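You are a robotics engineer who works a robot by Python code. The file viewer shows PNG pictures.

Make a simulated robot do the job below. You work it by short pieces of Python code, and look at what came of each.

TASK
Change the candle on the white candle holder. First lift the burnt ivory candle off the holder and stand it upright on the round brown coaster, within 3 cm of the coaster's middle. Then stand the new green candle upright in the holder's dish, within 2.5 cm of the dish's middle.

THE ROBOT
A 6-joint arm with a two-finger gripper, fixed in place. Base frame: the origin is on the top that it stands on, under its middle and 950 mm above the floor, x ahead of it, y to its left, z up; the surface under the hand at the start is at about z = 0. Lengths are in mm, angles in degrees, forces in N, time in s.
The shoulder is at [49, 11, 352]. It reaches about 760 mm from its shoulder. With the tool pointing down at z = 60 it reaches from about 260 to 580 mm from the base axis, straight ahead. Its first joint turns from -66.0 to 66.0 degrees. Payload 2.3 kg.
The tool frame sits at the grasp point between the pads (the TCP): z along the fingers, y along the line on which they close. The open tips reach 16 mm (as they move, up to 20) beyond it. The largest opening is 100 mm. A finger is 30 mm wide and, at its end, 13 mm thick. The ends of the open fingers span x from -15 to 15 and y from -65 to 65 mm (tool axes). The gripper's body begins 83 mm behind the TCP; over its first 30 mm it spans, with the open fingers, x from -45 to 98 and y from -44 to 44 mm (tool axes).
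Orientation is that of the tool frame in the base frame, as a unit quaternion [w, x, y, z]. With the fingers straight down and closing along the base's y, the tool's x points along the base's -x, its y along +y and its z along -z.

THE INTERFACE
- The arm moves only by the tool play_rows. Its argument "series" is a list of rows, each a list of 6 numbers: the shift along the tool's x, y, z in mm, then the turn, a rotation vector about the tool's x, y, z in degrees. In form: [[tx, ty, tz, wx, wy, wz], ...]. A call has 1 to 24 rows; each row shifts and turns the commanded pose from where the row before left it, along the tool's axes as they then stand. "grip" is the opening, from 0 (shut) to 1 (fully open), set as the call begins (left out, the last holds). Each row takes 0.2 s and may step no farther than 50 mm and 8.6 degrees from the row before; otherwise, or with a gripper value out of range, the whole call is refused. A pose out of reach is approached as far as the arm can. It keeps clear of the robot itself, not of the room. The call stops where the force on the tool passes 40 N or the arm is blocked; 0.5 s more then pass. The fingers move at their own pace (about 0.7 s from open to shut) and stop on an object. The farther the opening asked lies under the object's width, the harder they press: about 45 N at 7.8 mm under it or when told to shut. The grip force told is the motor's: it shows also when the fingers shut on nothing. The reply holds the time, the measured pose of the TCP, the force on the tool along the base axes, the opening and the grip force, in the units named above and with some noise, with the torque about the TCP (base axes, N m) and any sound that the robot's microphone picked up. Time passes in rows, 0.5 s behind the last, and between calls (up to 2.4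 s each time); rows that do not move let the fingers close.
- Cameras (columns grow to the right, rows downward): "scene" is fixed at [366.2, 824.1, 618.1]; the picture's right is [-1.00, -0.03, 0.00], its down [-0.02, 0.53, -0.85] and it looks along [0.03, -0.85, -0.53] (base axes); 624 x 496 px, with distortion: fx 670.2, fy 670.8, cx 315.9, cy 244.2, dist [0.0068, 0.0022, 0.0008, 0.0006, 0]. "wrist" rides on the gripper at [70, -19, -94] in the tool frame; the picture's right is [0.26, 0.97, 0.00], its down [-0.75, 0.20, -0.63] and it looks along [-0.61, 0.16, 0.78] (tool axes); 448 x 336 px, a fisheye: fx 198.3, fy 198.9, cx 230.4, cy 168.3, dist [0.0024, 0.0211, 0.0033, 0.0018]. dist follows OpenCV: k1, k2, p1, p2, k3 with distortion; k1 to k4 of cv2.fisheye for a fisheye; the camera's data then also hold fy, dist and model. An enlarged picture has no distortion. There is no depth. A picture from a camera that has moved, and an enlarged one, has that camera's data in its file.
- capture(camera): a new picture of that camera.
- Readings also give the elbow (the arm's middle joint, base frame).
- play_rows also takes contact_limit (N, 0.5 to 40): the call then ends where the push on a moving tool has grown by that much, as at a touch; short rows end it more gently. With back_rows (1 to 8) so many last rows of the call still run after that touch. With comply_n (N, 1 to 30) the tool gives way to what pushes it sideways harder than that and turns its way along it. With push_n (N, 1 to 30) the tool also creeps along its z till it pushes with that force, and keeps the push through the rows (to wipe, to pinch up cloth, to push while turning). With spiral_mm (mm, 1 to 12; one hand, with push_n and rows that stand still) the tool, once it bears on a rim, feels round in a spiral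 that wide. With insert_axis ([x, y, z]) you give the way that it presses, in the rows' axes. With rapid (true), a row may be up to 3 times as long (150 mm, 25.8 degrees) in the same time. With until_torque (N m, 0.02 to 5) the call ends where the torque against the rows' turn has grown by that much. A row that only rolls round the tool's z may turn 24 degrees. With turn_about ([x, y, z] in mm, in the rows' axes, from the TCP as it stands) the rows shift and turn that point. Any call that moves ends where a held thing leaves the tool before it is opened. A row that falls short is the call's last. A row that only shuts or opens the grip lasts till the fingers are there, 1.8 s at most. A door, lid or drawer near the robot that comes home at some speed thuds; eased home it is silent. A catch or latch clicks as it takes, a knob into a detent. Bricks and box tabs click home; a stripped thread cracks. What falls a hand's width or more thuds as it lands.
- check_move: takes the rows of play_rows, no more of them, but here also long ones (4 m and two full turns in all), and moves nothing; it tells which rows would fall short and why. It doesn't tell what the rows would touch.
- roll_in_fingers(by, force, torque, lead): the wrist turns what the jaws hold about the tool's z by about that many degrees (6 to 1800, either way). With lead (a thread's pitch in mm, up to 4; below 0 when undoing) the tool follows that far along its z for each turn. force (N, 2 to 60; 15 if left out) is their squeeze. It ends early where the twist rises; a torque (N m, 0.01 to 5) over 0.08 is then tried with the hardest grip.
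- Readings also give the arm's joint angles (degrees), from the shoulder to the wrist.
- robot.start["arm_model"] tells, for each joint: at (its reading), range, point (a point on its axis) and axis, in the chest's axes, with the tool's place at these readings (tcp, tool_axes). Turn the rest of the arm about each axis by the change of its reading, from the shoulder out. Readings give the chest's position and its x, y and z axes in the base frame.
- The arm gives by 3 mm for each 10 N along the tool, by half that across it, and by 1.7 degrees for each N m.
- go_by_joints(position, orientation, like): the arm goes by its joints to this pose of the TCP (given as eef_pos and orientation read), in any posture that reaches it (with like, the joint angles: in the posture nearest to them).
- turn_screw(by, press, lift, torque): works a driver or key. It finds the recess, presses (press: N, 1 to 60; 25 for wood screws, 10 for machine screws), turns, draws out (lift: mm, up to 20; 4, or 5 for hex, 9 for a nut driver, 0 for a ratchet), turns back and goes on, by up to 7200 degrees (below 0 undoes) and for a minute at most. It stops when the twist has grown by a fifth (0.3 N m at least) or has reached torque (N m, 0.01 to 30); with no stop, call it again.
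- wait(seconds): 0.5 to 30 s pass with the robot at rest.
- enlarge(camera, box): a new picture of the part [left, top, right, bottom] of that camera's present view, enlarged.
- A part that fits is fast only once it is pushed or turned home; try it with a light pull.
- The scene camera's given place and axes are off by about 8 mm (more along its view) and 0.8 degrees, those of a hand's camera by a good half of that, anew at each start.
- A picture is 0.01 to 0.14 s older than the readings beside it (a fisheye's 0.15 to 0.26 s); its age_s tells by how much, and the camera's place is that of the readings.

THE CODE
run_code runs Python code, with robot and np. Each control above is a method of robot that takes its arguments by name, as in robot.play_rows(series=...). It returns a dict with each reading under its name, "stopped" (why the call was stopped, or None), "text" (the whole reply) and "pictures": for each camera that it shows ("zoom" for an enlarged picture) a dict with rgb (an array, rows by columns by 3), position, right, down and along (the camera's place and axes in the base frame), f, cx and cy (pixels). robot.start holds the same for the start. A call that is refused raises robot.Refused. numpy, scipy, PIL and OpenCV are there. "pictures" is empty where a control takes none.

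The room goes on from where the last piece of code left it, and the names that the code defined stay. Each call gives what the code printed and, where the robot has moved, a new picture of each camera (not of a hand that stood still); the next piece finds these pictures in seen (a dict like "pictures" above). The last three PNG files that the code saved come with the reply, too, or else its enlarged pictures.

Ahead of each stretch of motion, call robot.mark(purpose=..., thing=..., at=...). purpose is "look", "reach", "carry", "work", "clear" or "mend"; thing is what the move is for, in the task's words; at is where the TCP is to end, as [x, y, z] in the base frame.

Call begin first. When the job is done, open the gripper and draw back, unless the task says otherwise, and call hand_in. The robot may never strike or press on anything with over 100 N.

Request:
begin()

```text
The code runs in /workdir/runs/start0.
t: 0.0
eef_pos: [452.4, 97.9, 276.6]
orientation: [0.0, -0.001, 1.0, 0.001]
ft_force: [0.1, 0.3, 0.8]
moment: [0.01, -0.02, 0.01]
opening: 100.1
grasp_force: 0.0
joint angles: [-12.1, 33.9, 0.0, 85.0, 0.0, 61.0, 12.0]
elbow: [233.7, 51.6, 584.1]
chest position: [0.2, -0.9, 351.7]
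chest axes: [[1.0, 0.0, 0.0], [0.0, 1.0, 0.0], [0.0, 0.0, 1.0]]
at 0 s; pictures: scene, wrist
```

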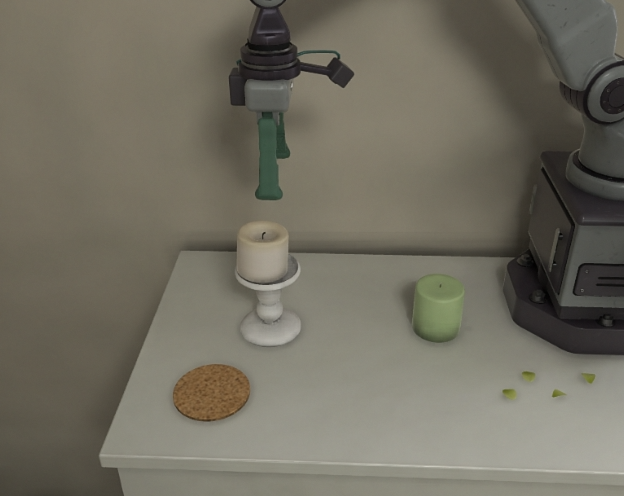

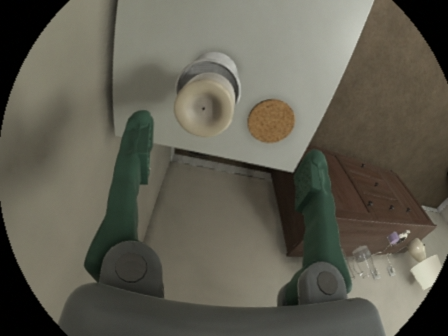

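```python
from PIL import Image
import cv2
S=robot.start
print(S.keys())
print(S['arm_model'])
for k,p in S['pictures'].items():
    print(k,{a:b for a,b in p.items() if a!='rgb'})
Z={}
for n,b in dict(h=[205,205,335,355],c=[160,345,265,435],g=[390,260,490,355]).items():
    r=robot.enlarge(camera='scene',box=b)
    Z[n]=r['pictures']['zoom']
    print(n,Z[n]['rgb'].shape,{a:b for a,b in Z[n].items() if a!='rgb'})
    Image.fromarray(Z[n]['rgb']).save(f'z_{n}.png')
```

```text
dict_keys(['stopped', 'text', 't', 'eef_pos', 'orientation', 'ft_force', 'moment', 'opening', 'grasp_force', 'joint angles', 'elbow', 'chest position', 'chest axes', 'pictures', 'arm_model'])
{'at': [-12.14, 33.88, 0.0, 84.99, 0.05, 60.99, 11.99], 'range': [[-64.0, 64.0], [-84.0, 118.0], [0.0, 0.0], [2.0, 147.0], [-164.0, 164.0], [-115.0, 115.0], [-172.0, 172.0]], 'point': [[0.0, 0.0, -112.0], [48.9, 10.5, 0.0], [97.4, 21.0, 74.0], [231.9, 49.9, 232.1], [310.8, 66.8, 217.3], [452.2, 97.2, 137.6], [452.4, 97.3, 74.6]], 'axis': [[0.0, 0.0, -1.0], [-0.2102, 0.9777, 0.0], [0.0, 0.0, 0.0], [-0.2102, 0.9777, 0.0], [0.8562, 0.1841, -0.4828], [-0.2098, 0.9777, 0.0007], [0.0023, 0.0012, -1.0]], 'slides': [False, False, False, False, False, False, False], 'tcp': [452.7, 97.5, -75.4], 'tool_axes': [[-1.0, -0.0021, -0.0023], [-0.0021, 1.0, 0.0012], [0.0023, 0.0012, -1.0]]}
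scene {'position': array([366.2, 824.1, 618.1]), 'right': array([-0.9995, -0.0316,  0.    ]), 'down': array([-0.0168,  0.5312, -0.8471]), 'along': array([ 0.0268, -0.8467, -0.5315]), 'f': 670.2, 'cx': 315.9, 'cy': 244.2, 'fy': 670.8, 'dist': array([0.0068, 0.0022, 0.0008, 0.0006, 0.    ]), 'model': 'radial', 'age_s': 0.047}
wrist {'position': array([381.4,  78.9, 371. ]), 'right': array([-0.26  ,  0.9656,  0.0011]), 'down': array([0.749 , 0.2009, 0.6313]), 'along': array([ 0.6094,  0.1649, -0.7755]), 'f': 198.3, 'cx': 230.4, 'cy': 168.3, 'fy': 198.9, 'dist': array([0.0024, 0.0211, 0.0033, 0.0018]), 'model': 'fisheye', 'age_s': 0.2}
h (497, 624, 3) {'position': array([366.2, 824.1, 618.1]), 'right': array([-0.9995, -0.0316,  0.    ]), 'down': array([-0.0168,  0.5312, -0.8471]), 'along': array([ 0.0268, -0.8467, -0.5315]), 'f': 2221.2, 'cx': 464.0, 'cy': 129.8, 'age_s': 0.047}
c (497, 624, 3) {'position': array([366.2, 824.1, 618.1]), 'right': array([-0.9995, -0.0316,  0.    ]), 'down': array([-0.0168,  0.5312, -0.8471]), 'along': array([ 0.0268, -0.8467, -0.5315]), 'f': 3708.0, 'cx': 883.9, 'cy': -556.6, 'age_s': 0.047}
g (497, 624, 3) {'position': array([366.2, 824.1, 618.1]), 'right': array([-0.9995, -0.0316,  0.    ]), 'down': array([-0.0168,  0.5312, -0.8471]), 'along': array([ 0.0268, -0.8467, -0.5315]), 'f': 3510.8, 'cx': -337.5, 'cy': -82.7, 'age_s': 0.047}
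at 0 s; pictures: z_h.png, z_c.png, z_g.png
```

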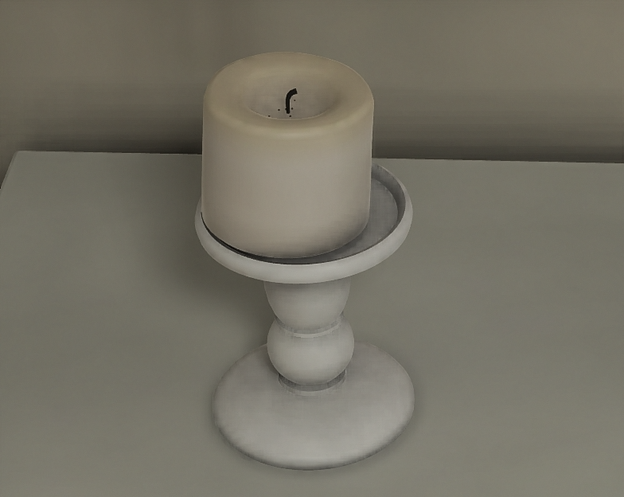

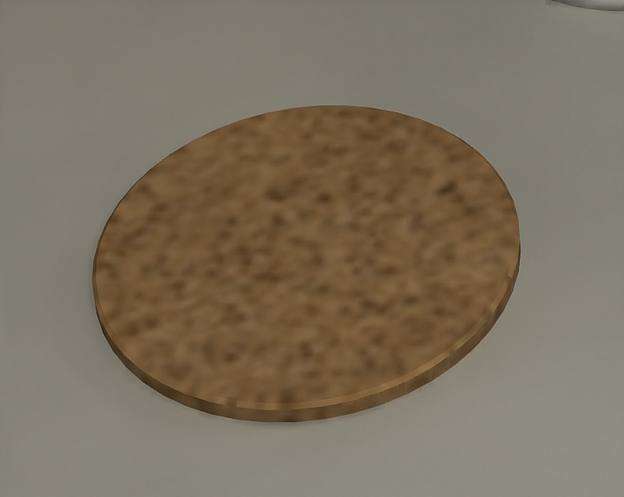

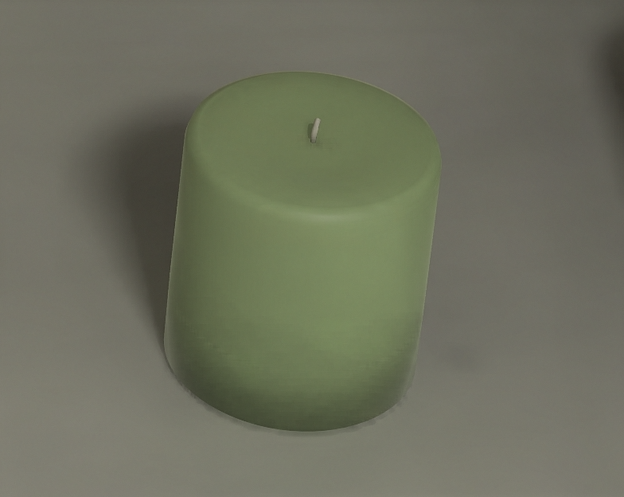

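```python
for n,cam,b in [('wh','wrist',[160,45,260,145]),('wc','wrist',[230,85,315,155]),('f','scene',[215,70,335,210])]:
    r=robot.enlarge(camera=cam,box=b)
    Z[n]=r['pictures']['zoom']
    print(n,Z[n]['rgb'].shape,{a:b for a,b in Z[n].items() if a!='rgb'})
    im=Image.fromarray(Z[n]['rgb'])
    im.resize((im.width*2,im.height*2),Image.BICUBIC).save(f'z_{n}.png')
```

```text
wh (448, 448, 3) {'position': array([381.4,  78.9, 371. ]), 'right': array([-0.26  ,  0.9656,  0.0011]), 'down': array([0.749 , 0.2009, 0.6313]), 'along': array([ 0.6094,  0.1649, -0.7755]), 'f': 714.6, 'cx': 314.6, 'cy': 532.1, 'age_s': 0.2}
wc (448, 448, 3) {'position': array([381.4,  78.9, 371. ]), 'right': array([-0.26  ,  0.9656,  0.0011]), 'down': array([0.749 , 0.2009, 0.6313]), 'along': array([ 0.6094,  0.1649, -0.7755]), 'f': 922.4, 'cx': 1.5, 'cy': 473.7, 'age_s': 0.2}
f (497, 624, 3) {'position': array([366.2, 824.1, 618.1]), 'right': array([-0.9995, -0.0316,  0.    ]), 'down': array([-0.0168,  0.5312, -0.8471]), 'along': array([ 0.0268, -0.8467, -0.5315]), 'f': 2378.6, 'cx': 457.1, 'cy': 617.8, 'age_s': 0.047}
at 0 s; pictures: z_wh.png, z_wc.png, z_f.png
```

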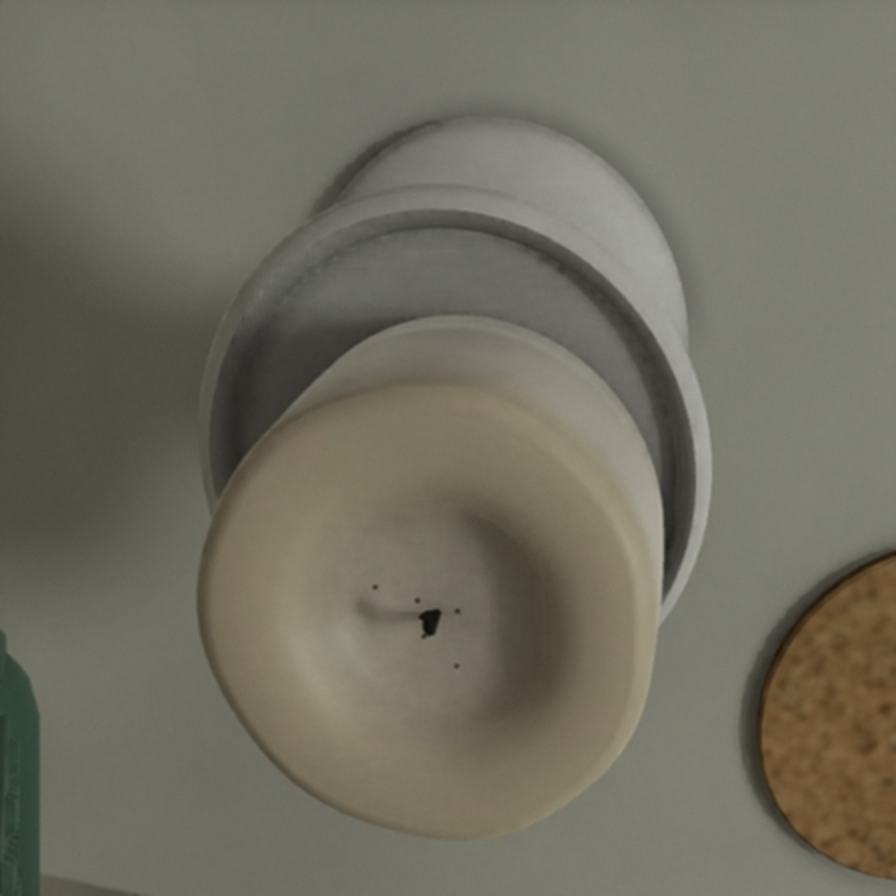

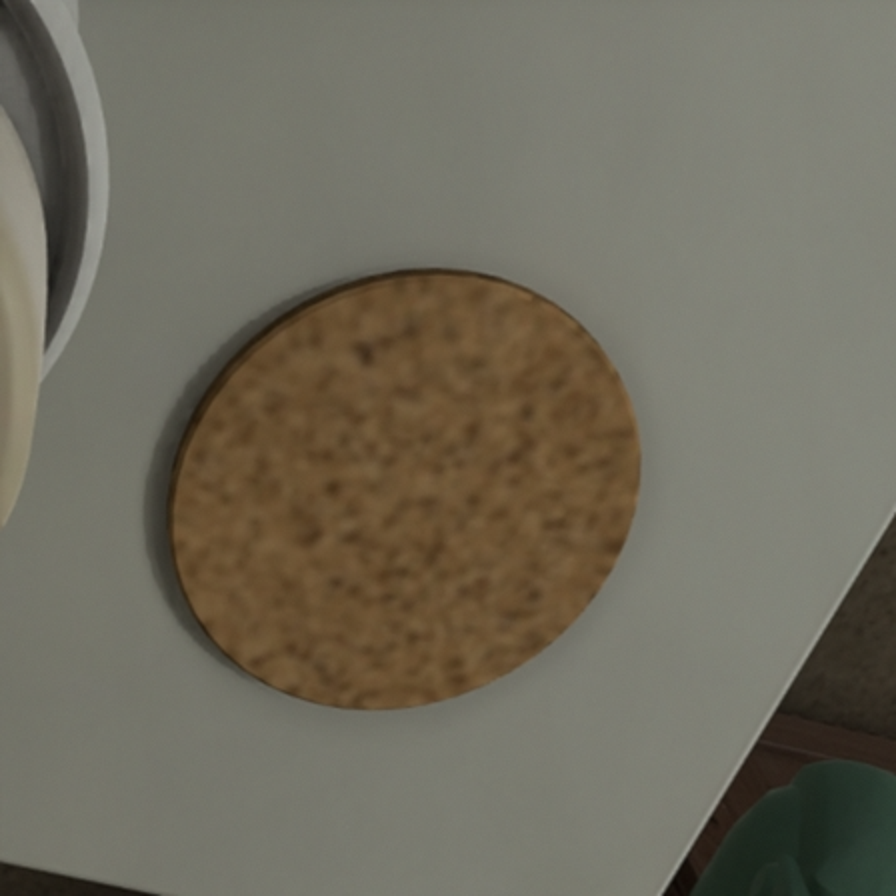

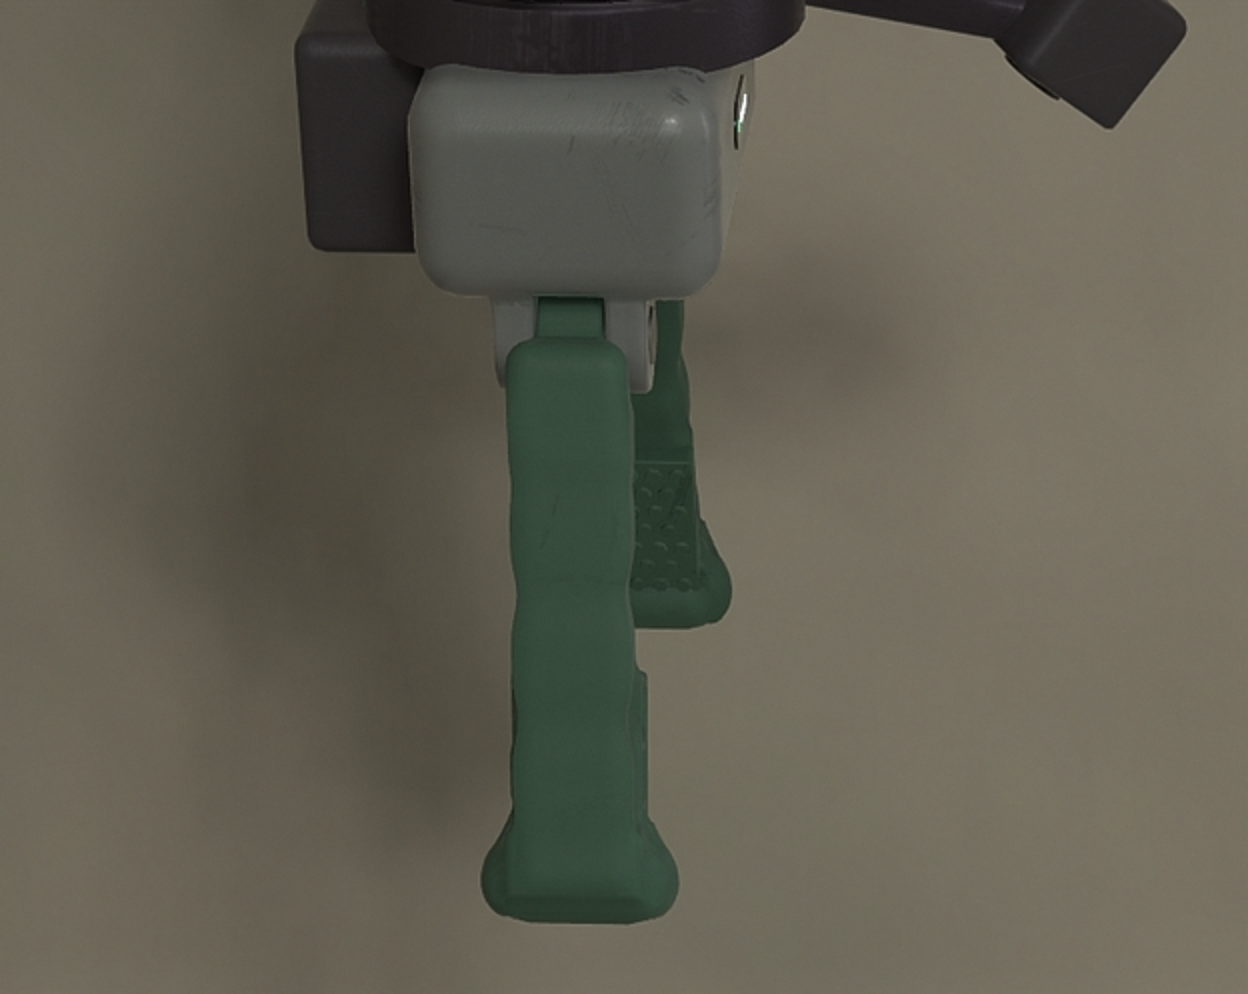

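```python
from scipy.spatial.transform import Rotation as Rot
from scipy.optimize import least_squares
def ray(p,u,v):
    if p.get('model')=='fisheye':
        K=np.array([[p['f'],0,p['cx']],[0,p['fy'],p['cy']],[0,0,1.]])
        x,y=cv2.fisheye.undistortPoints(np.array([[[u,v]]],float),K,np.array(p['dist'],float))[0,0]
    elif p.get('model')=='radial':
        K=np.array([[p['f'],0,p['cx']],[0,p['fy'],p['cy']],[0,0,1.]])
        x,y=cv2.undistortPoints(np.array([[[u,v]]],float),K,np.array(p['dist'],float))[0,0]
    else:
        x,y=(u-p['cx'])/p['f'],(v-p['cy'])/p['f']
    d=x*p['right']+y*p['down']+p['along']
    return np.array(p['position'],float),d/np.linalg.norm(d)
def proj(p,X):
    X=np.atleast_2d(X).astype(float)-p['position']
    c=np.stack([X@p['right'],X@p['down'],X@p['along']],1)
    if p.get('model')=='fisheye':
        r=np.hypot(c[:,0],c[:,1]);th=np.arctan2(r,c[:,2]);k=p['dist']
        td=th*(1+k[0]*th**2+k[1]*th**4+k[2]*th**6+k[3]*th**8)
        return np.stack([p['f']*td*c[:,0]/r+p['cx'],p['fy']*td*c[:,1]/r+p['cy']],1)
    return np.stack([p['f']*c[:,0]/c[:,2]+p['cx'],p['f']*c[:,1]/c[:,2]+p['cy']],1)
def onz(p,u,v,z):
    o,d=ray(p,u,v);return o+d*(z-o[2])/d[2]
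def tri(*rs):
    A=np.zeros((3,3));b=np.zeros(3)
    for o,d in rs:
        M=np.eye(3)-np.outer(d,d);A+=M;b+=M@o
    X=np.linalg.solve(A,b)
    return X,[np.linalg.norm(np.cross(X-o,d)) for o,d in rs]
def circ(p,pts,z):
    P=np.array([onz(p,u,v,z)[:2] for u,v in pts])
    s=least_squares(lambda q:np.linalg.norm(P-q[:2],axis=1)-q[2],[*P.mean(0),30])
    return s.x,np.std(s.fun)
np.set_printoptions(precision=1,suppress=True)
h=lambda L:[((u-.5)/2,(v-.5)/2) for u,v in L]
print('wick tip',tri(ray(Z['h'],295,91),ray(Z['wh'],215,308)))
print('coaster spot',tri(ray(Z['c'],447,189),ray(Z['wc'],182,176)))
print('near tip',proj(Z['f'],[[452.4,97.9+64,260.6],[452.4,97.9-51,260.6],[452.4+15,97.9+58,268],[452.4-15,97.9+58,268]])*2)
cs=[(95,270),(130,193),(200,138),(330,105),(430,125),(500,180),(520,240),(490,310),(400,379),(270,408),(180,389),(115,335)]
cw=h([(173,520),(200,420),(280,325),(430,273),(540,298),(620,380),(641,465),(600,590),(500,677),(375,710),(260,679),(195,610)])
for z in [-5,0,5,10]:
    print('coaster',z,circ(Z['c'],cs,z),circ(Z['wc'],cw,z))
ds=[(200,212),(212,237),(250,258),(300,265),(350,256),(390,233),(405,205),(398,182),(378,164)]
dw=h([(210,440),(222,360),(270,282),(350,226),(440,208),(530,228),(620,295),(675,380),(696,480),(685,555)])
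for z in [90,100,110,120]:
    print('dish in',z,circ(Z['h'],ds,z),circ(Z['wh'],dw,z))
ts=[(204,100),(222,68),(285,52),(345,64),(373,100),(350,125),(290,138),(230,125)]
tw=h([(198,600),(225,490),(310,405),(440,381),(560,425),(640,530),(655,650),(600,780),(470,840),(330,805),(235,710)])
for z in [150,160,170,180]:
    print('top',z,circ(Z['h'],ts,z),circ(Z['wh'],tw,z))
bs=[(212,410),(230,443),(270,465),(310,470),(360,461),(400,435),(415,400)]
bw=h([(325,200),(380,146),(480,116),(580,142),(650,215),(686,310)])
for z in [0,5,10]:
    print('base',z,circ(Z['h'],bs,z),circ(Z['wh'],bw,z))
gb=[(165,355),(185,388),(240,420),(310,432),(370,420),(405,393)]
gt=[(186,138),(215,92),(295,71),(380,89),(430,128),(441,165),(405,202),(330,219),(250,203),(203,172)]
for z in [-5,0,5]:print('gb',z,circ(Z['g'],gb,z))
for z in [60,65,70,75,80]:print('gt',z,circ(Z['g'],gt,z),onz(Z['g'],313,142,z))
```

```text
wick tip (array([462. ,  72.8, 165.9]), [np.float64(5.547467203709796), np.float64(5.547467203709782)])
coaster spot (array([493.1, 185.3,  10.8]), [np.float64(4.654835232022172), np.float64(4.6548352320220925)])
near tip [[502.1 917.4]
 [569.6 612.1]
 [409.6 856.8]
 [598.3 859.6]]
coaster -5 (array([521.6, 191.6,  49.1]), np.float64(0.38921142069721226)) (array([533.7, 211.7,  51.2]), np.float64(0.334432094558203))
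coaster 0 (array([520.4, 196.7,  48.7]), np.float64(0.3860882348466431)) (array([531.7, 209.9,  50.5]), np.float64(0.32998485925822135))
coaster 5 (array([519.1, 201.8,  48.3]), np.float64(0.3829650489960794)) (array([529.6, 208.2,  49.8]), np.float64(0.32553762395823693))
coaster 10 (array([517.9, 206.9,  47.9]), np.float64(0.379841863145515)) (array([527.6, 206.4,  49.1]), np.float64(0.321090388658259))
dish in 90 (array([459.4,  44.5,  43.7]), np.float64(0.2948435134018105)) (array([473.8,  69.5,  46. ]), np.float64(0.17104568108722046))
dish in 100 (array([457.6,  59.3,  42.8]), np.float64(0.2892604133563505)) (array([470.5,  69.8,  44.3]), np.float64(0.16495864617307945))
dish in 110 (array([455.9,  74. ,  42. ]), np.float64(0.2836773133108383)) (array([467.2,  70.2,  42.7]), np.float64(0.15887161125894747))
dish in 120 (array([454.1,  88.8,  41.2]), np.float64(0.27809421326538214)) (array([463.9,  70.5,  41.1]), np.float64(0.15278457634480655))
top 150 (array([462. ,  53. ,  34.1]), np.float64(1.148031178301476)) (array([477.1,  72.3,  37.1]), np.float64(0.6413122111768426))
top 160 (array([459.9,  69.5,  33.4]), np.float64(1.1235058380258987)) (array([472.8,  72.6,  35.4]), np.float64(0.6122935590873848))
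top 170 (array([457.9,  86. ,  32.7]), np.float64(1.0989804977502449)) (array([468.5,  72.9,  33.7]), np.float64(0.5832749069979436))
top 180 (array([455.8, 102.4,  31.9]), np.float64(1.07445515747467)) (array([464.1,  73.2,  32. ]), np.float64(0.5542562549084912))
base 0 (array([455.9,  66.4,  44.2]), np.float64(0.26552013120259377)) (array([469.8,  69.1,  46.9]), np.float64(0.22774636199155807))
base 5 (array([455.2,  72.5,  43.8]), np.float64(0.2633722576287076)) (array([468.6,  69.2,  46.2]), np.float64(0.22467700401322052))
base 10 (array([454.4,  78.7,  43.5]), np.float64(0.261224384054837)) (array([467.4,  69.4,  45.6]), np.float64(0.22160764603491712))
gb -5 (array([216. ,  53.3,  34.7]), np.float64(0.08904261438029365))
gb 0 (array([217.2,  59.5,  34.4]), np.float64(0.08832810134567137))
gb 5 (array([218.4,  65.6,  34.1]), np.float64(0.0876135883109765))
gt 60 (array([214.4,  44.6,  34.1]), np.float64(0.30471037377257354)) [214.3  44.1  60. ]
gt 65 (array([215.8,  51.6,  33.7]), np.float64(0.3019804833069301)) [215.6  51.1  65. ]
gt 70 (array([217.1,  58.6,  33.4]), np.float64(0.29925059284130234)) [217.   58.1  70. ]
gt 75 (array([218.5,  65.5,  33.1]), np.float64(0.29652070237569295)) [218.3  65.1  75. ]
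gt 80 (array([219.8,  72.5,  32.8]), np.float64(0.29379081191010215)) [219.7  72.1  80. ]
at 0 s; pictures: none, as the robot has not moved
```

```python
def adj(p,q):
    R=Rot.from_rotvec(np.radians(q[3:6])).as_matrix()
    o=dict(p);o['position']=p['position']+q[:3]
    for k in['right','down','along']:o[k]=R@p[k]
    return o
def cres(p,pts,c,z,r):
    P=np.array([onz(p,u,v,z)[:2] for u,v in pts]);return np.linalg.norm(P-c,axis=1)-r
def res(x):
    qs,qw=x[:6],x[6:12]
    co=x[12:16];di=x[16:20];to=x[20:24];ba=x[24:26];g=x[26:31];zt=x[31]
    A={k:adj(Z[k],qw if k[0]=='w' else qs) for k in Z}
    r=[qs[:3]/6,qs[3:]/.5,qw[:3]/3,qw[3:]/.35,[zt/1.5]]
    r+=[cres(A['c'],cs,co[:2],co[2],co[3])/.7,cres(A['wc'],cw,co[:2],co[2],co[3])/.7,[(co[2]-zt-5)/1]]
    r+=[cres(A['h'],ds,di[:2],di[2],di[3])/.7,cres(A['wh'],dw,di[:2],di[2],di[3])/.5]
    r+=[cres(A['h'],ts,to[:2],to[2],to[3])/2.5,cres(A['wh'],tw,to[:2],to[2],to[3])/1.5]
    r+=[cres(A['h'],bs,di[:2],ba[0],ba[1])/1.5,cres(A['wh'],bw,di[:2],ba[0],ba[1])/1.5,[(ba[0]-zt-3)/2]]
    r+=[cres(A['g'],gb,g[:2],zt+1,g[3])/.7,cres(A['g'],gt,g[:2],g[2],g[4])/.7,[(g[3]-g[4]-.7)/.7]]
    r+=[np.array(tri(ray(A['h'],295,91),ray(A['wh'],215,308))[1])/1,np.array(tri(ray(A['c'],447,189),ray(A['wc'],182,176))[1])/.5]
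    f=proj(A['f'],[[452.4,97.9+64,260.6],[452.4,97.9-52,260.6]])*2
    r+=[(f[0]-[580,921])/[5,10],(f[1]-[648,628])/[7,10]]
    return np.concatenate([np.ravel(a) for a in r])
x0=np.r_[np.zeros(12),529,208,5,49,467,70,108,42,472,72,162,34,3,45,229,62,72,34,33,0]
s=least_squares(res,x0);x=s.x
print(s.cost);print('cams',x[:6],x[6:12]);print('coaster',x[12:16],'dish',x[16:20],'top',x[20:24],'base',x[24:26],'green',x[26:31],'table',x[31])
qs,qw=x[:6],x[6:12]
A={k:adj(Z[k],qw if k[0]=='w' else qs) for k in Z}
cb=[(203,212),(220,238),(255,254),(290,258),(330,251),(360,232),(368,218)]
cbw=h([(335,365),(385,328),(455,315),(530,331),(600,378),(645,440)])
for z in [98,101,104,107]:print(z,circ(A['h'],cb,z),circ(A['wh'],cbw,z))
sc=adj(S['pictures']['scene'],qs)
print('table corners',onz(sc,181,251,0),onz(sc,100,455,0),onz(sc,500,257,0))
print('robot base',[onz(sc,u,v,0) for u,v in [(504,297),(513,322),(575,353)]])
r=robot.enlarge(camera='scene',box=[380,0,624,380]);Image.fromarray(r['pictures']['zoom']['rgb']).save('z_b.png')
```

```text
14.076714115227311
cams [ 1.6  5.6  4.1 -0.1 -0.2  0.7] [ 3.5 -0.5 -4.2 -0.1 -0.  -0.3]
coaster [531.8 204.7   6.2  48.9] dish [470.3  69.  107.4  42.5] top [473.3  71.7 162.7  34.1] base [ 2.8 44.9] green [230.1  59.3  72.7  34.4  33.6] table 0.6659019500489969
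98 (array([477.8,  59. ,  35. ]), np.float64(0.6954031206256589)) (array([479.5,  73. ,  35.4]), np.float64(0.2048788835178377))
101 (array([477.2,  63.4,  34.8]), np.float64(0.6914230046009092)) (array([478.5,  73.1,  35. ]), np.float64(0.20259262626128757))
104 (array([476.6,  67.8,  34.6]), np.float64(0.6874428885761766)) (array([477.4,  73.1,  34.6]), np.float64(0.2003063690047405))
107 (array([476. ,  72.2,  34.4]), np.float64(0.6834627725514373)) (array([476.3,  73.2,  34.2]), np.float64(0.19802011174818393))
table corners [ 645.6 -132.2    0. ] [645.  308.5   0. ] [ 100.7 -135.1    0. ]
robot base [array([115.9, -21.1,   0. ]), array([114.5,  40.5,   0. ]), array([ 42.9, 105.7,   0. ])]
at 0 s; pictures: z_b.png
```

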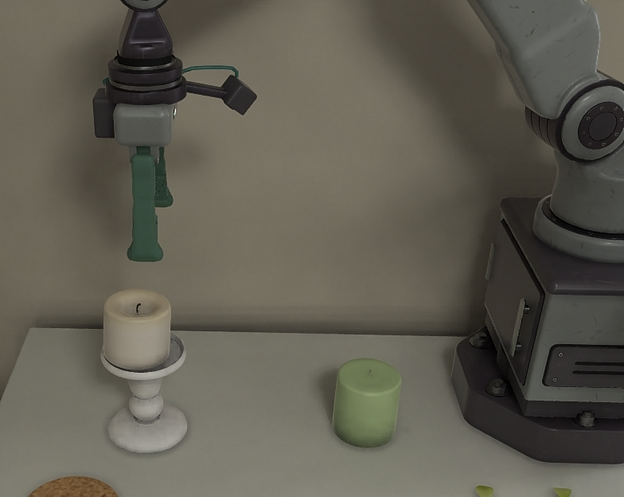

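```python
def quatR(q):return Rot.from_quat([q[1],q[2],q[3],q[0]])
R0=Rot.from_matrix(np.diag([-1.,1,-1]))
def ori(yaw=0,tilt=0):
    # tilt>0: fingers point back toward the base
    return Rot.from_euler('z',yaw,degrees=True)*Rot.from_euler('y',tilt,degrees=True)*R0
cmd=[np.array(S['eef_pos'],float),quatR(S['orientation'])]
def rows_to(poses,start=None):
    p,R=start or cmd;out=[]
    for p2,R2 in poses:
        p2=np.array(p2,float)
        out.append([float(a) for a in [*R.inv().apply(p2-p),*np.degrees((R.inv()*R2).as_rotvec())]]);p,R=p2,R2
    return out
def chk(poses):
    print(robot.check_move(series=rows_to(poses))['text'])
print(ori(0,10).apply([0,0,1])*100)
chk([([475,72,138],ori()),([475,72,175],ori()),([531,205,165],ori()),([531,205,100],ori()),([531,205,40],ori())])
for t in [0,5,10,15]:
    print('tilt',t)
    chk([([300,130,130],ori(14,t)),([235,60,120],ori(14,t)),([230,59,48],ori(14,t)),([240,60,130],ori(14,t)),([350,65,190],ori(14,t)),([470,69,185],ori(14,t)),([470,69,150],ori(14,t)),([470,69,240],ori(14,t))])
for n,cam,b in [('wl','wrist',[70,100,200,300]),('wr','wrist',[260,130,380,320])]:
    r=robot.enlarge(camera=cam,box=b)
    Z[n]=r['pictures']['zoom']
    im=Image.fromarray(Z[n]['rgb'])
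    im=Image.fromarray((255*(np.array(im)/255.)**.6).astype(np.uint8))
    im.resize((im.width*2,im.height*2),Image.BICUBIC).save(f'z_{n}.png')
```

```text
[-17.4   0.  -98.5]
every row is in reach
tilt 0
would fall short: row 2, 3, 4 (row 2: joint 3 at its end (1 is at the shoulder); short by 21.0 mm and 0.0 degrees; another posture of the arm reaches the last pose)
tilt 5
every row is in reach
tilt 10
every row is in reach
tilt 15
every row is in reach
at 0 s; pictures: scene, wrist, z_wl.png, z_wr.png
```

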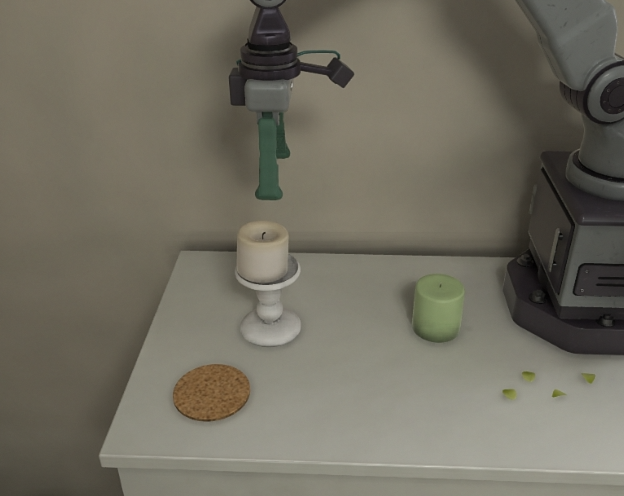

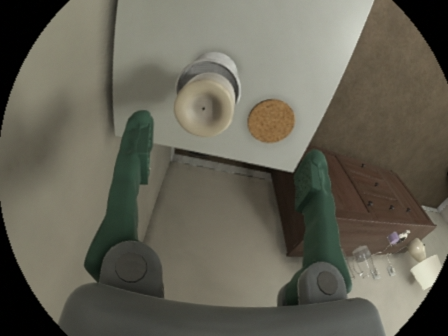

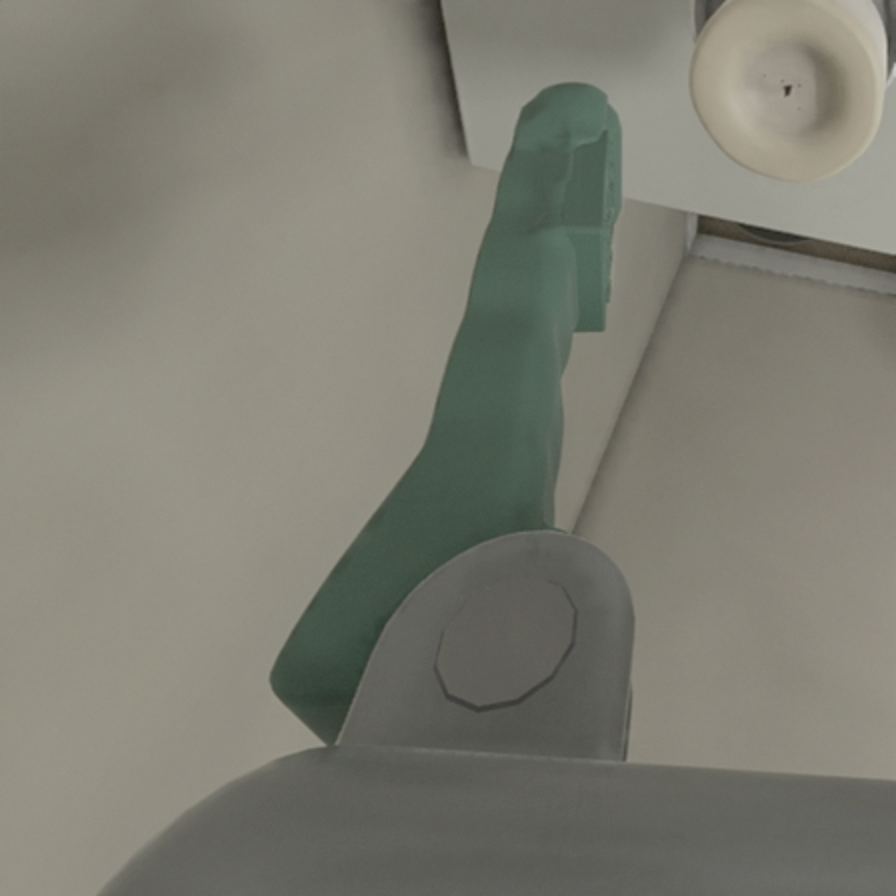

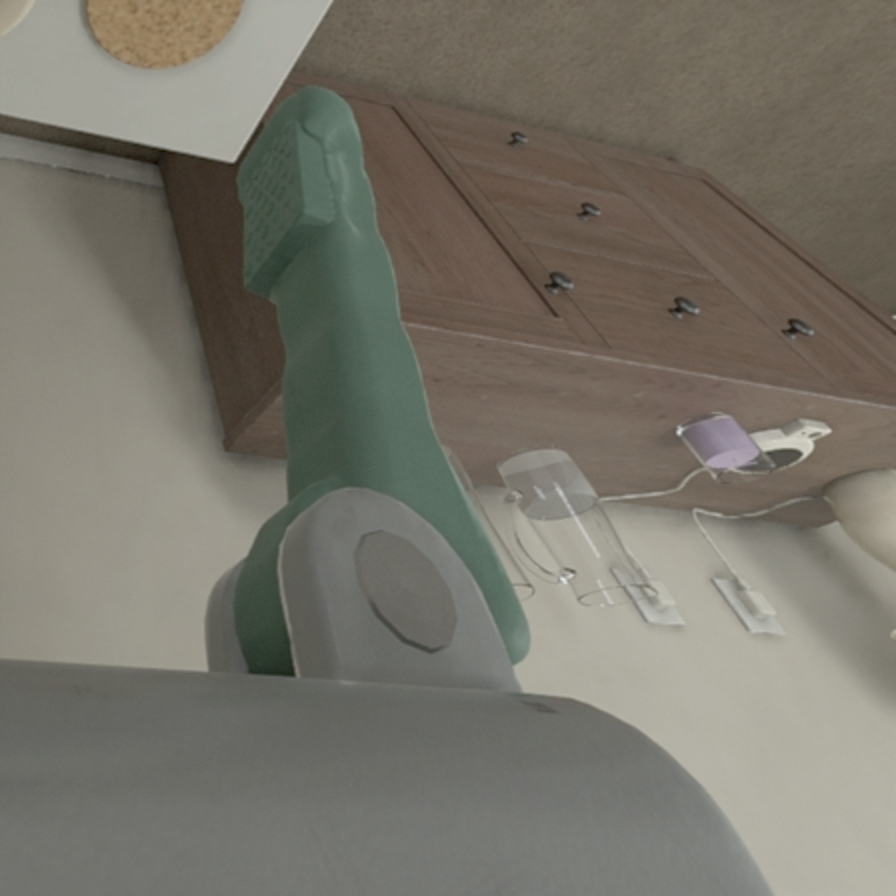

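```python
Rt=quatR(S['orientation']);pt=np.array(S['eef_pos'])
def toolx(p,u,v,x):
    o,d=ray(p,u/2,v/2);o=Rt.inv().apply(o-pt);d=Rt.inv().apply(d);return o+d*(x-o[0])/d[0]
for n,L in [('wl',[(606,130,10),(603,228,10),(606,330,-10),(505,643,14),(575,82,14),(562,380,-9)]),('wr',[(300,122,10),(305,222,10),(247,288,-10),(405,590,14),(315,87,14),(284,350,-9)])]:
    for u,v,xx in L:print(n,(u,v),toolx(Z[n],u,v,xx),toolx(adj(Z[n],qw),u,v,xx))
```

```text
wl (606, 130) [ 10.  -53.8  10.6] [ 10.  -52.7   8.9]
wl (603, 228) [ 10.  -44.8 -18.2] [ 10.  -44.1 -18.4]
wl (606, 330) [-10.  -43.9 -20.2] [-10.  -43.7 -19.2]
wl (505, 643) [ 14.  -32.8 -75.9] [ 14.  -32.7 -72.9]
wl (575, 82) [ 14.  -62.1  18.6] [ 14.  -60.4  16.1]
wl (562, 380) [ -9.  -46.2 -32.7] [ -9.  -45.9 -31.2]
wr (300, 122) [10.  56.5 10.9] [10.  50.8  8.3]
wr (305, 222) [ 10.   45.4 -21.2] [ 10.   40.5 -21.6]
wr (247, 288) [-10.   45.4 -19.8] [-10.   41.4 -19.1]
wr (405, 590) [ 14.   32.6 -75.5] [ 14.   28.5 -72.6]
wr (315, 87) [14.  61.4 20.3] [14.  55.  16.6]
wr (284, 350) [ -9.   47.9 -33.3] [ -9.   43.7 -32.1]
at 0 s; pictures: none, as the robot has not moved
```

```python
from scipy.spatial.transform import Slerp
from scipy.interpolate import PchipInterpolator
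def plan(pts,R2=None,speed=150,nmin=3):
    P=np.array([cmd[0]]+[np.array(p,float) for p in pts])
    R2=cmd[1] if R2 is None else R2
    d=np.r_[0,np.cumsum(np.linalg.norm(np.diff(P,axis=0),axis=1))]
    f=PchipInterpolator(d,P)
    ang=np.degrees((cmd[1].inv()*R2).magnitude())
    n=int(min(24,max(nmin,np.ceil(d[-1]*1.5/(speed*.2)),np.ceil(ang*1.5/7))))
    t=np.arange(1,n+1)/n;u=3*t**2-2*t**3
    sl=Slerp([0,1],Rot.concatenate([cmd[1],R2]))
    return [(f(a*d[-1]),sl(min(a,1))) for a in u]
def show(r):
    print({k:r[k] for k in ['t','stopped','eef_pos','orientation','ft_force','moment','opening','grasp_force']})
def play(poses,**kw):
    global last
    r=robot.play_rows(series=rows_to(poses),**kw);last=r
    if r['stopped']:
        cmd[:]=[np.array(r['eef_pos'],float),quatR(r['orientation'])];print(r['text'])
    else:
        cmd[:]=[np.array(poses[-1][0],float),poses[-1][1]];show(r)
    return r
def go(pts,R2=None,speed=150,nmin=3,**kw):return play(plan(pts,R2,speed,nmin),**kw)
def zoom(n,cam,b,sc=2,gam=.75):
    Z[n]=robot.enlarge(camera=cam,box=b)['pictures']['zoom']
    im=Image.fromarray((255*(Z[n]['rgb']/255.)**gam).astype(np.uint8))
    im.resize((im.width*sc,im.height*sc),Image.BICUBIC).save(f'z_{n}.png')
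robot.mark(purpose='reach',thing='burnt ivory candle',at=[475,72,133])
r=go([[473,73,215],[474,72,190]],ori(10,0),speed=130)
zoom('w1','wrist',[150,60,310,220]);zoom('s1','scene',[195,170,335,310])
```

```text
{'t': 1.6, 'stopped': None, 'eef_pos': [474.5, 72.4, 189.9], 'orientation': [0.0, -0.086, 0.996, -0.001], 'ft_force': [-0.7, -0.3, 0.2], 'moment': [0.05, 0.02, 0.05], 'opening': 100.1, 'grasp_force': 0.1}
at 2 s; pictures: scene, wrist, z_w1.png, z_s1.png
```

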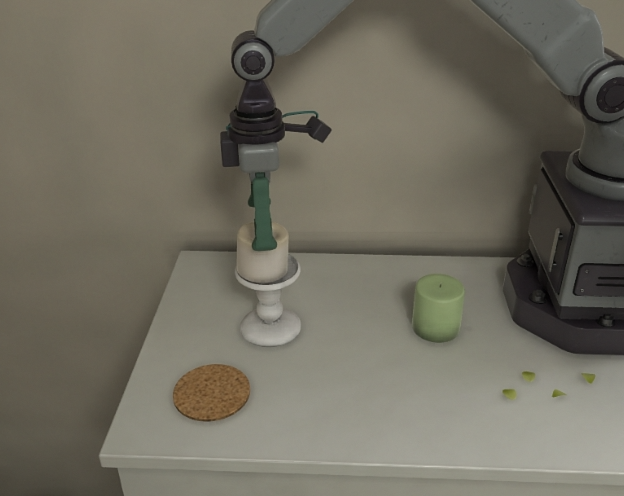

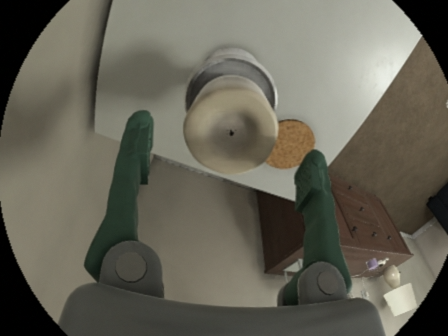

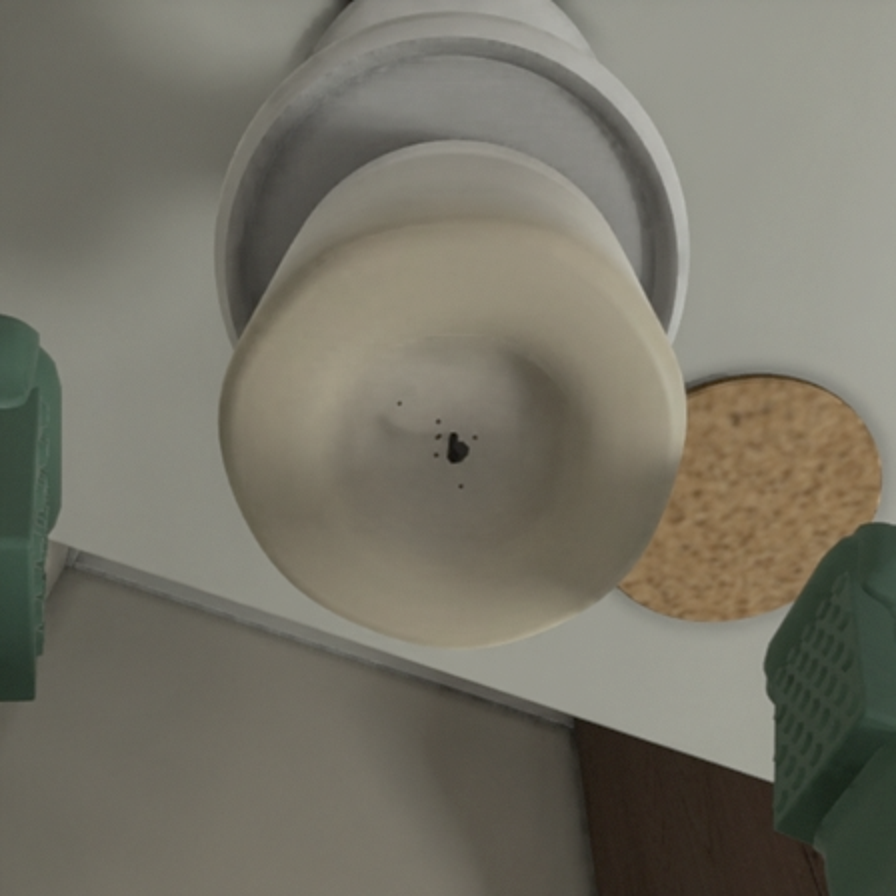

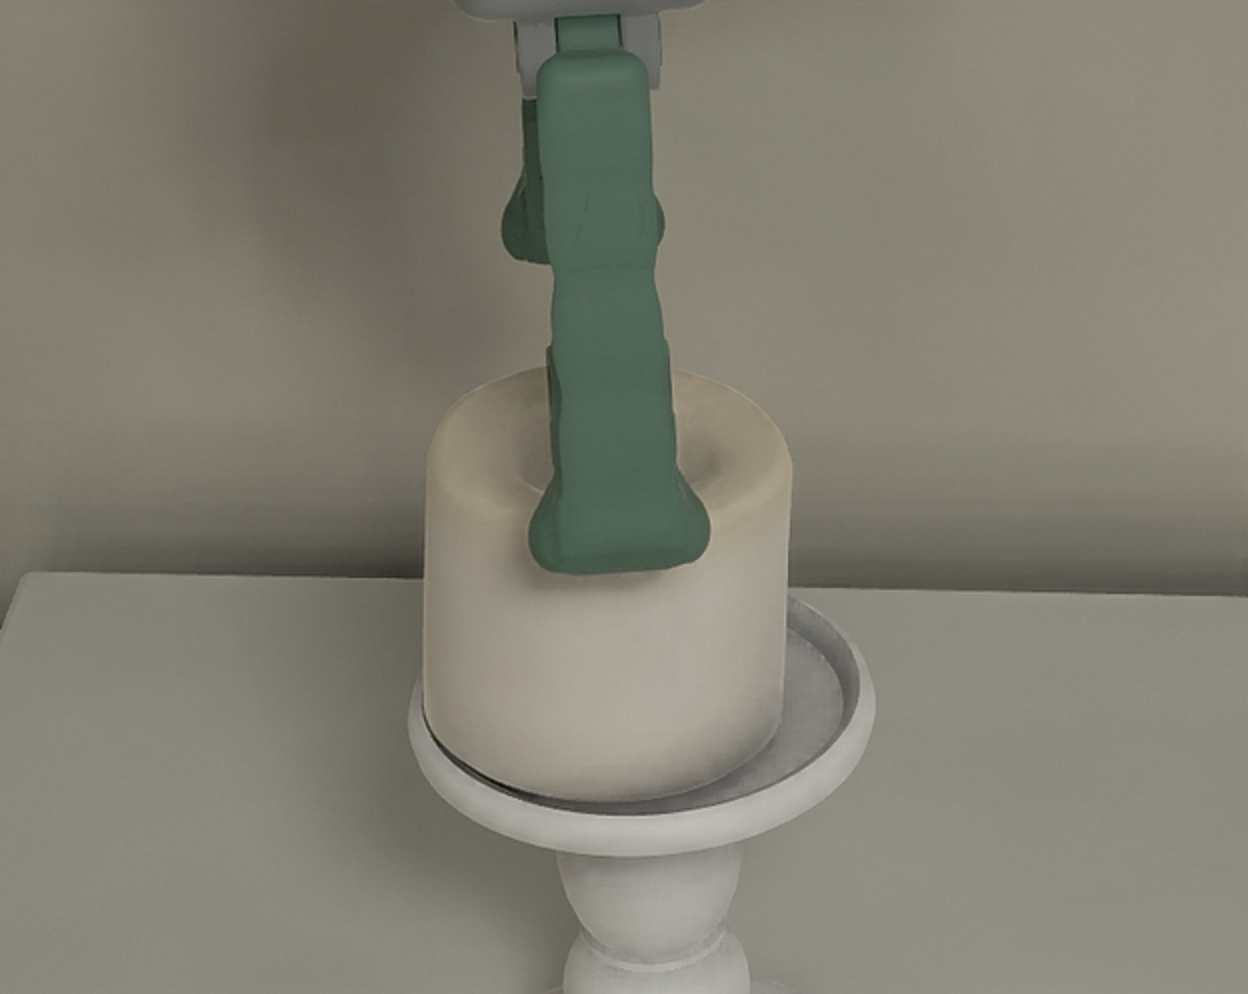

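```python
def adjw(p,q):
    # correction fixed to the camera (expressed in base axes at the start pose)
    w0=S['pictures']['wrist']
    M0=np.stack([w0['right'],w0['down'],w0['along']],1);M=np.stack([p['right'],p['down'],p['along']],1)
    T=M@M0.T
    return adj(p,np.r_[T@q[:3],T@q[3:]])
dw1=h([(226,260),(243,180),(300,97),(370,52),(450,36),(530,50),(600,92),(655,165),(677,250),(671,310)])
tw1=h([(219,420),(245,330),(330,250),(460,217),(590,250),(670,345),(686,430),(660,530),(590,608),(460,647),(330,613),(250,530)])
cbw1=h([(330,192),(385,155),(455,140),(520,152),(570,183)])
cw1=h([(700,386),(765,376),(830,395),(872,440),(881,485),(770,611),(710,622),(660,611),(622,584)])
def res2(x):
    qs,qw=x[:6],x[6:12]
    co=x[12:16];di=x[16:20];to=x[20:24];bo=x[32:36]
    W=adjw(Z['w1'],qw);W0=adjw(Z['wh'],qw);H=adj(Z['h'],qs)
    r=[res(x[:32])]
    r+=[cres(W,dw1,di[:2],di[2],di[3])/.5,cres(W,tw1,to[:2],to[2],to[3])/1.5,cres(W,cw1,co[:2],co[2],co[3])/1]
    r+=[cres(W,cbw1,bo[:2],bo[2],bo[3])/.5,cres(W0,cbw,bo[:2],bo[2],bo[3])/.5,cres(H,cb,bo[:2],bo[2],bo[3])/1]
    for a,b in [((375,587),(399,403)),((457,666),(461,486)),((458,611),(475,437))]:
        r+=[np.array(tri(ray(W0,*h([a])[0]),ray(W,*h([b])[0]))[1])/.4]
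    L=adjw(Z['wl'],qw);Rr=adjw(Z['wr'],qw)
    for i,(a,b) in enumerate([((606,130),(300,122)),((606,330),(247,288)),((505,643),(405,590))]):
        pa=toolx(L,*a,x[36+i]);pb=toolx(Rr,*b,x[36+i]);r+=[[(pa[1]+pb[1])/1,(pa[2]-pb[2])/1.5]]
    r+=[(x[36:39]-[10,-10,13])/1.5]
    Rq=quatR([0.0,-0.086,0.996,-0.001]);p1=np.array([474.4,72.3,190])
    f=proj(adj(Z['s1'],qs),p1+Rq.apply([[0,64,16],[0,-52,16]]))*2
    r+=[(f[0]-[622,572])/[4,10],(f[1]-[583,261])/[4,10]]
    return np.concatenate([np.ravel(a) for a in r])
s=least_squares(res2,np.r_[x[:32],476,72,104,34.4,10,-10,13]);x=s.x
print(s.cost);print('cams',x[:6],x[6:12]);print('coaster',x[12:16],'dish',x[16:20],'top',x[20:24],'base',x[24:26],'green',x[26:31],'table',x[31],'bottom',x[32:36],x[36:])
qs,qw=x[:6],x[6:12]
W=adjw(Z['w1'],qw)
fl=h([(300,128),(370,75),(450,56),(520,68),(590,112),(630,175),(643,250)])
for z in [98,100,102,104]:print(z,circ(W,fl,z),onz(adj(Z['s1'],qs),790/2,628/2,z))
```

```text
33.29042312832661
cams [ 1.3 11.9  6.3 -0.1 -0.1  0.7] [ 0.8 -0.2 -1.7  0.  -0.3 -0.1]
coaster [531.6 207.1   5.3  49.3] dish [469.8  69.9 106.4  42.8] top [473.2  72.3 162.   34.6] base [ 1.4 45.2] green [228.2  61.   72.4  34.6  33.8] table -0.07739985022738811 bottom [475.8  73.9 106.5  34.5] [10.8 -9.9 12.4]
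98 (array([468.7,  69.4,  37.4]), np.float64(0.18469700218613322)) [443.7  34.8  98. ]
100 (array([468. ,  69.1,  37. ]), np.float64(0.18270968284448666)) [443.4  37.9 100. ]
102 (array([467.4,  68.8,  36.6]), np.float64(0.18072236350283982)) [443.1  40.9 102. ]
104 (array([466.8,  68.6,  36.2]), np.float64(0.17873504416119043)) [442.8  44.  104. ]
at 2 s; pictures: none, as the robot has not moved
```

```python
robot.mark(purpose='reach',thing='burnt ivory candle',at=[474.3,72.5,133])
r=go([[474.3,72.5,133]],speed=80)
r=play([tuple(cmd)],grip=0.68)
zoom('w2','wrist',[110,70,350,300]);zoom('s2','scene',[195,190,335,330])
```

```text
{'t': 3.4, 'stopped': None, 'eef_pos': [474.9, 71.1, 133.6], 'orientation': [0.0, -0.086, 0.996, -0.001], 'ft_force': [0.3, 0.9, -0.2], 'moment': [0.02, -0.02, 0.0], 'opening': 100.1, 'grasp_force': 0.0}
{'t': 4.1, 'stopped': None, 'eef_pos': [475.7, 72.4, 132.5], 'orientation': [0.001, -0.086, 0.996, -0.001], 'ft_force': [0.2, 0.3, -0.1], 'moment': [-0.04, -0.04, -0.02], 'opening': 75.9, 'grasp_force': 31.0}
at 4 s; pictures: scene, wrist, z_w2.png, z_s2.png
```

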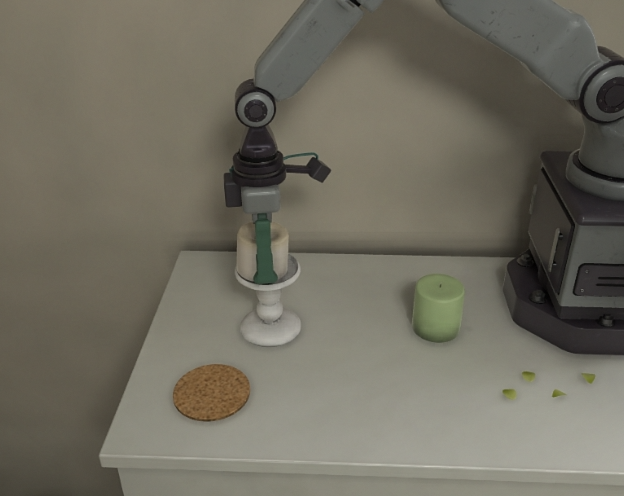

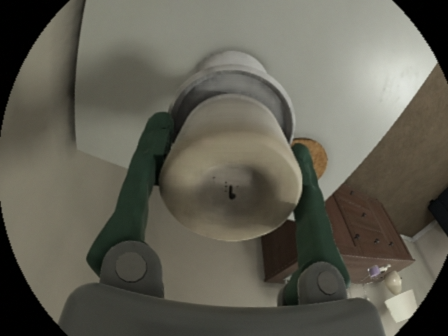

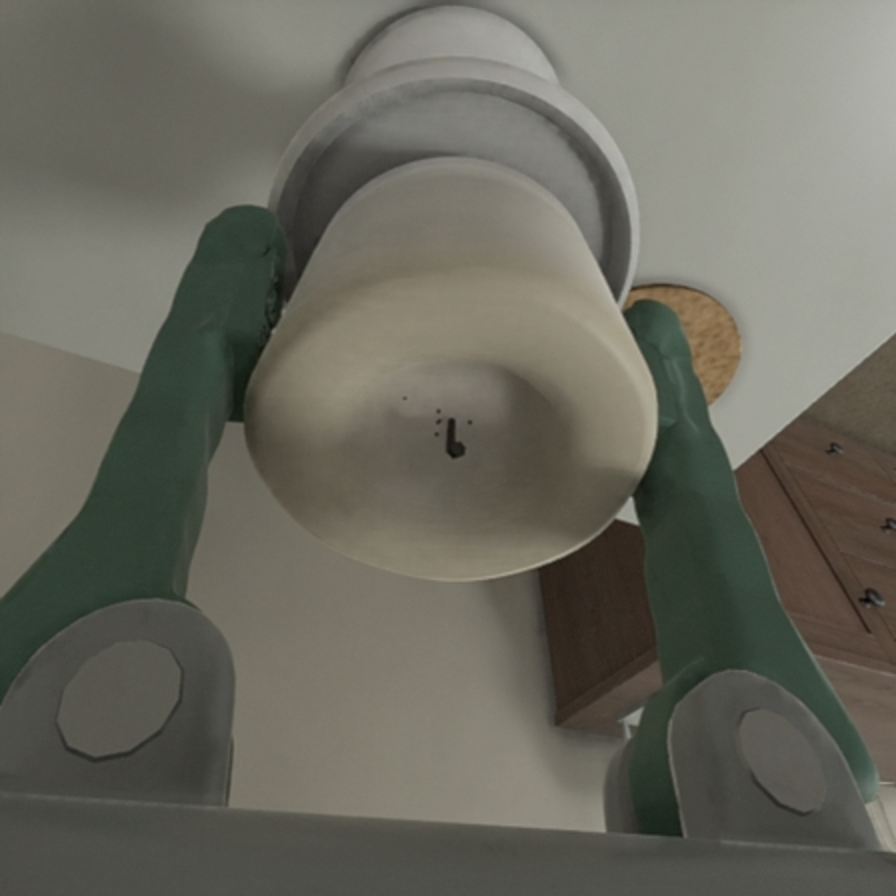

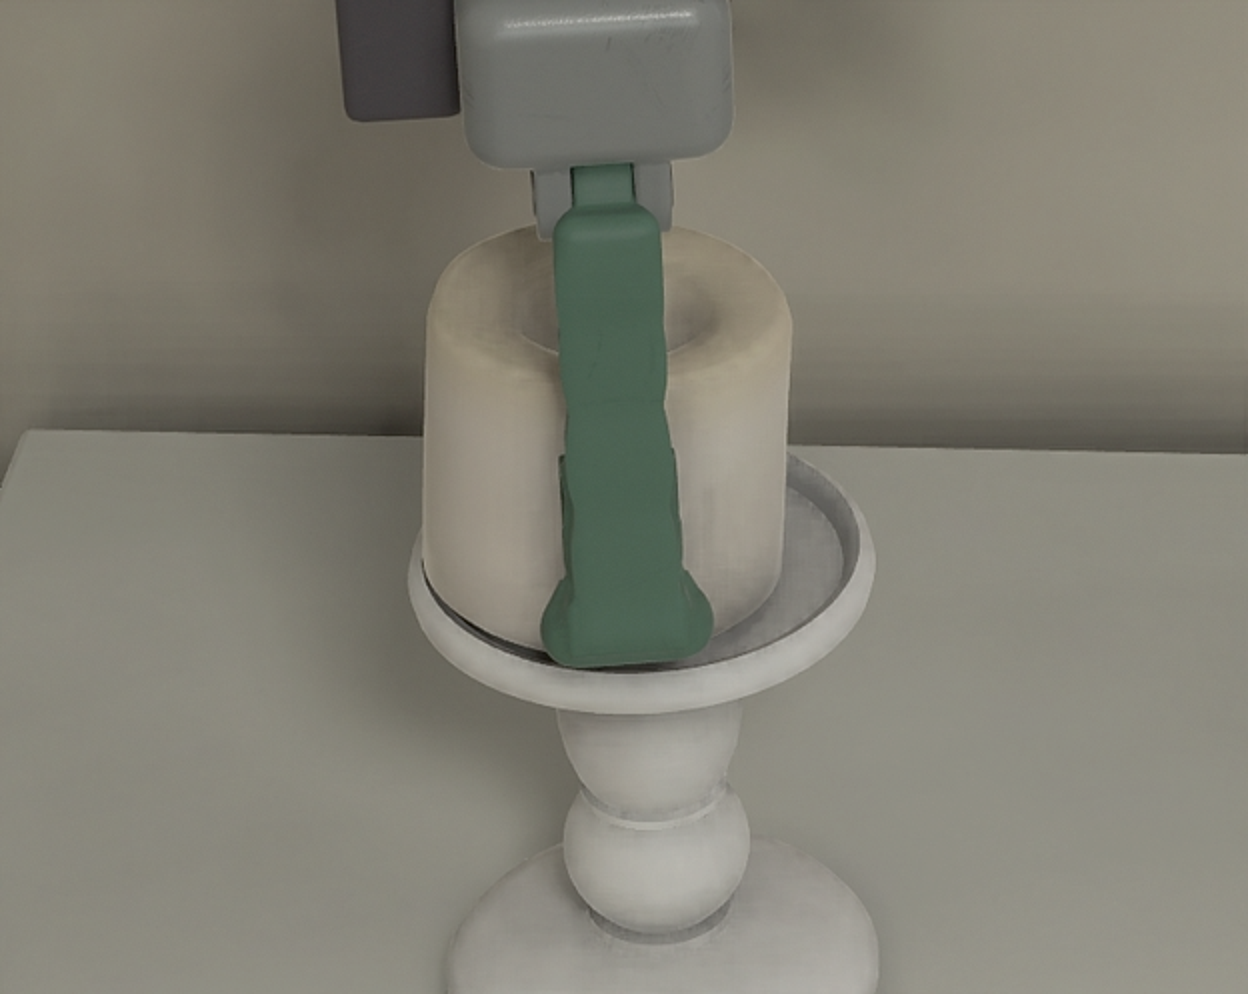

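```python
robot.mark(purpose='carry',thing='burnt ivory candle',at=[531,207,37])
r=go([[473.5,72.3,168]],speed=60)
zoom('w3','wrist',[110,70,350,300]);zoom('s3','scene',[195,190,335,330])
```

```text
{'t': 5.4, 'stopped': None, 'eef_pos': [474.3, 72.2, 168.1], 'orientation': [0.0, -0.086, 0.996, -0.001], 'ft_force': [-0.1, 0.0, 0.1], 'moment': [-0.01, 0.0, 0.0], 'opening': 76.8, 'grasp_force': 0.0}
at 6 s; pictures: scene, wrist, z_w3.png, z_s3.png
```

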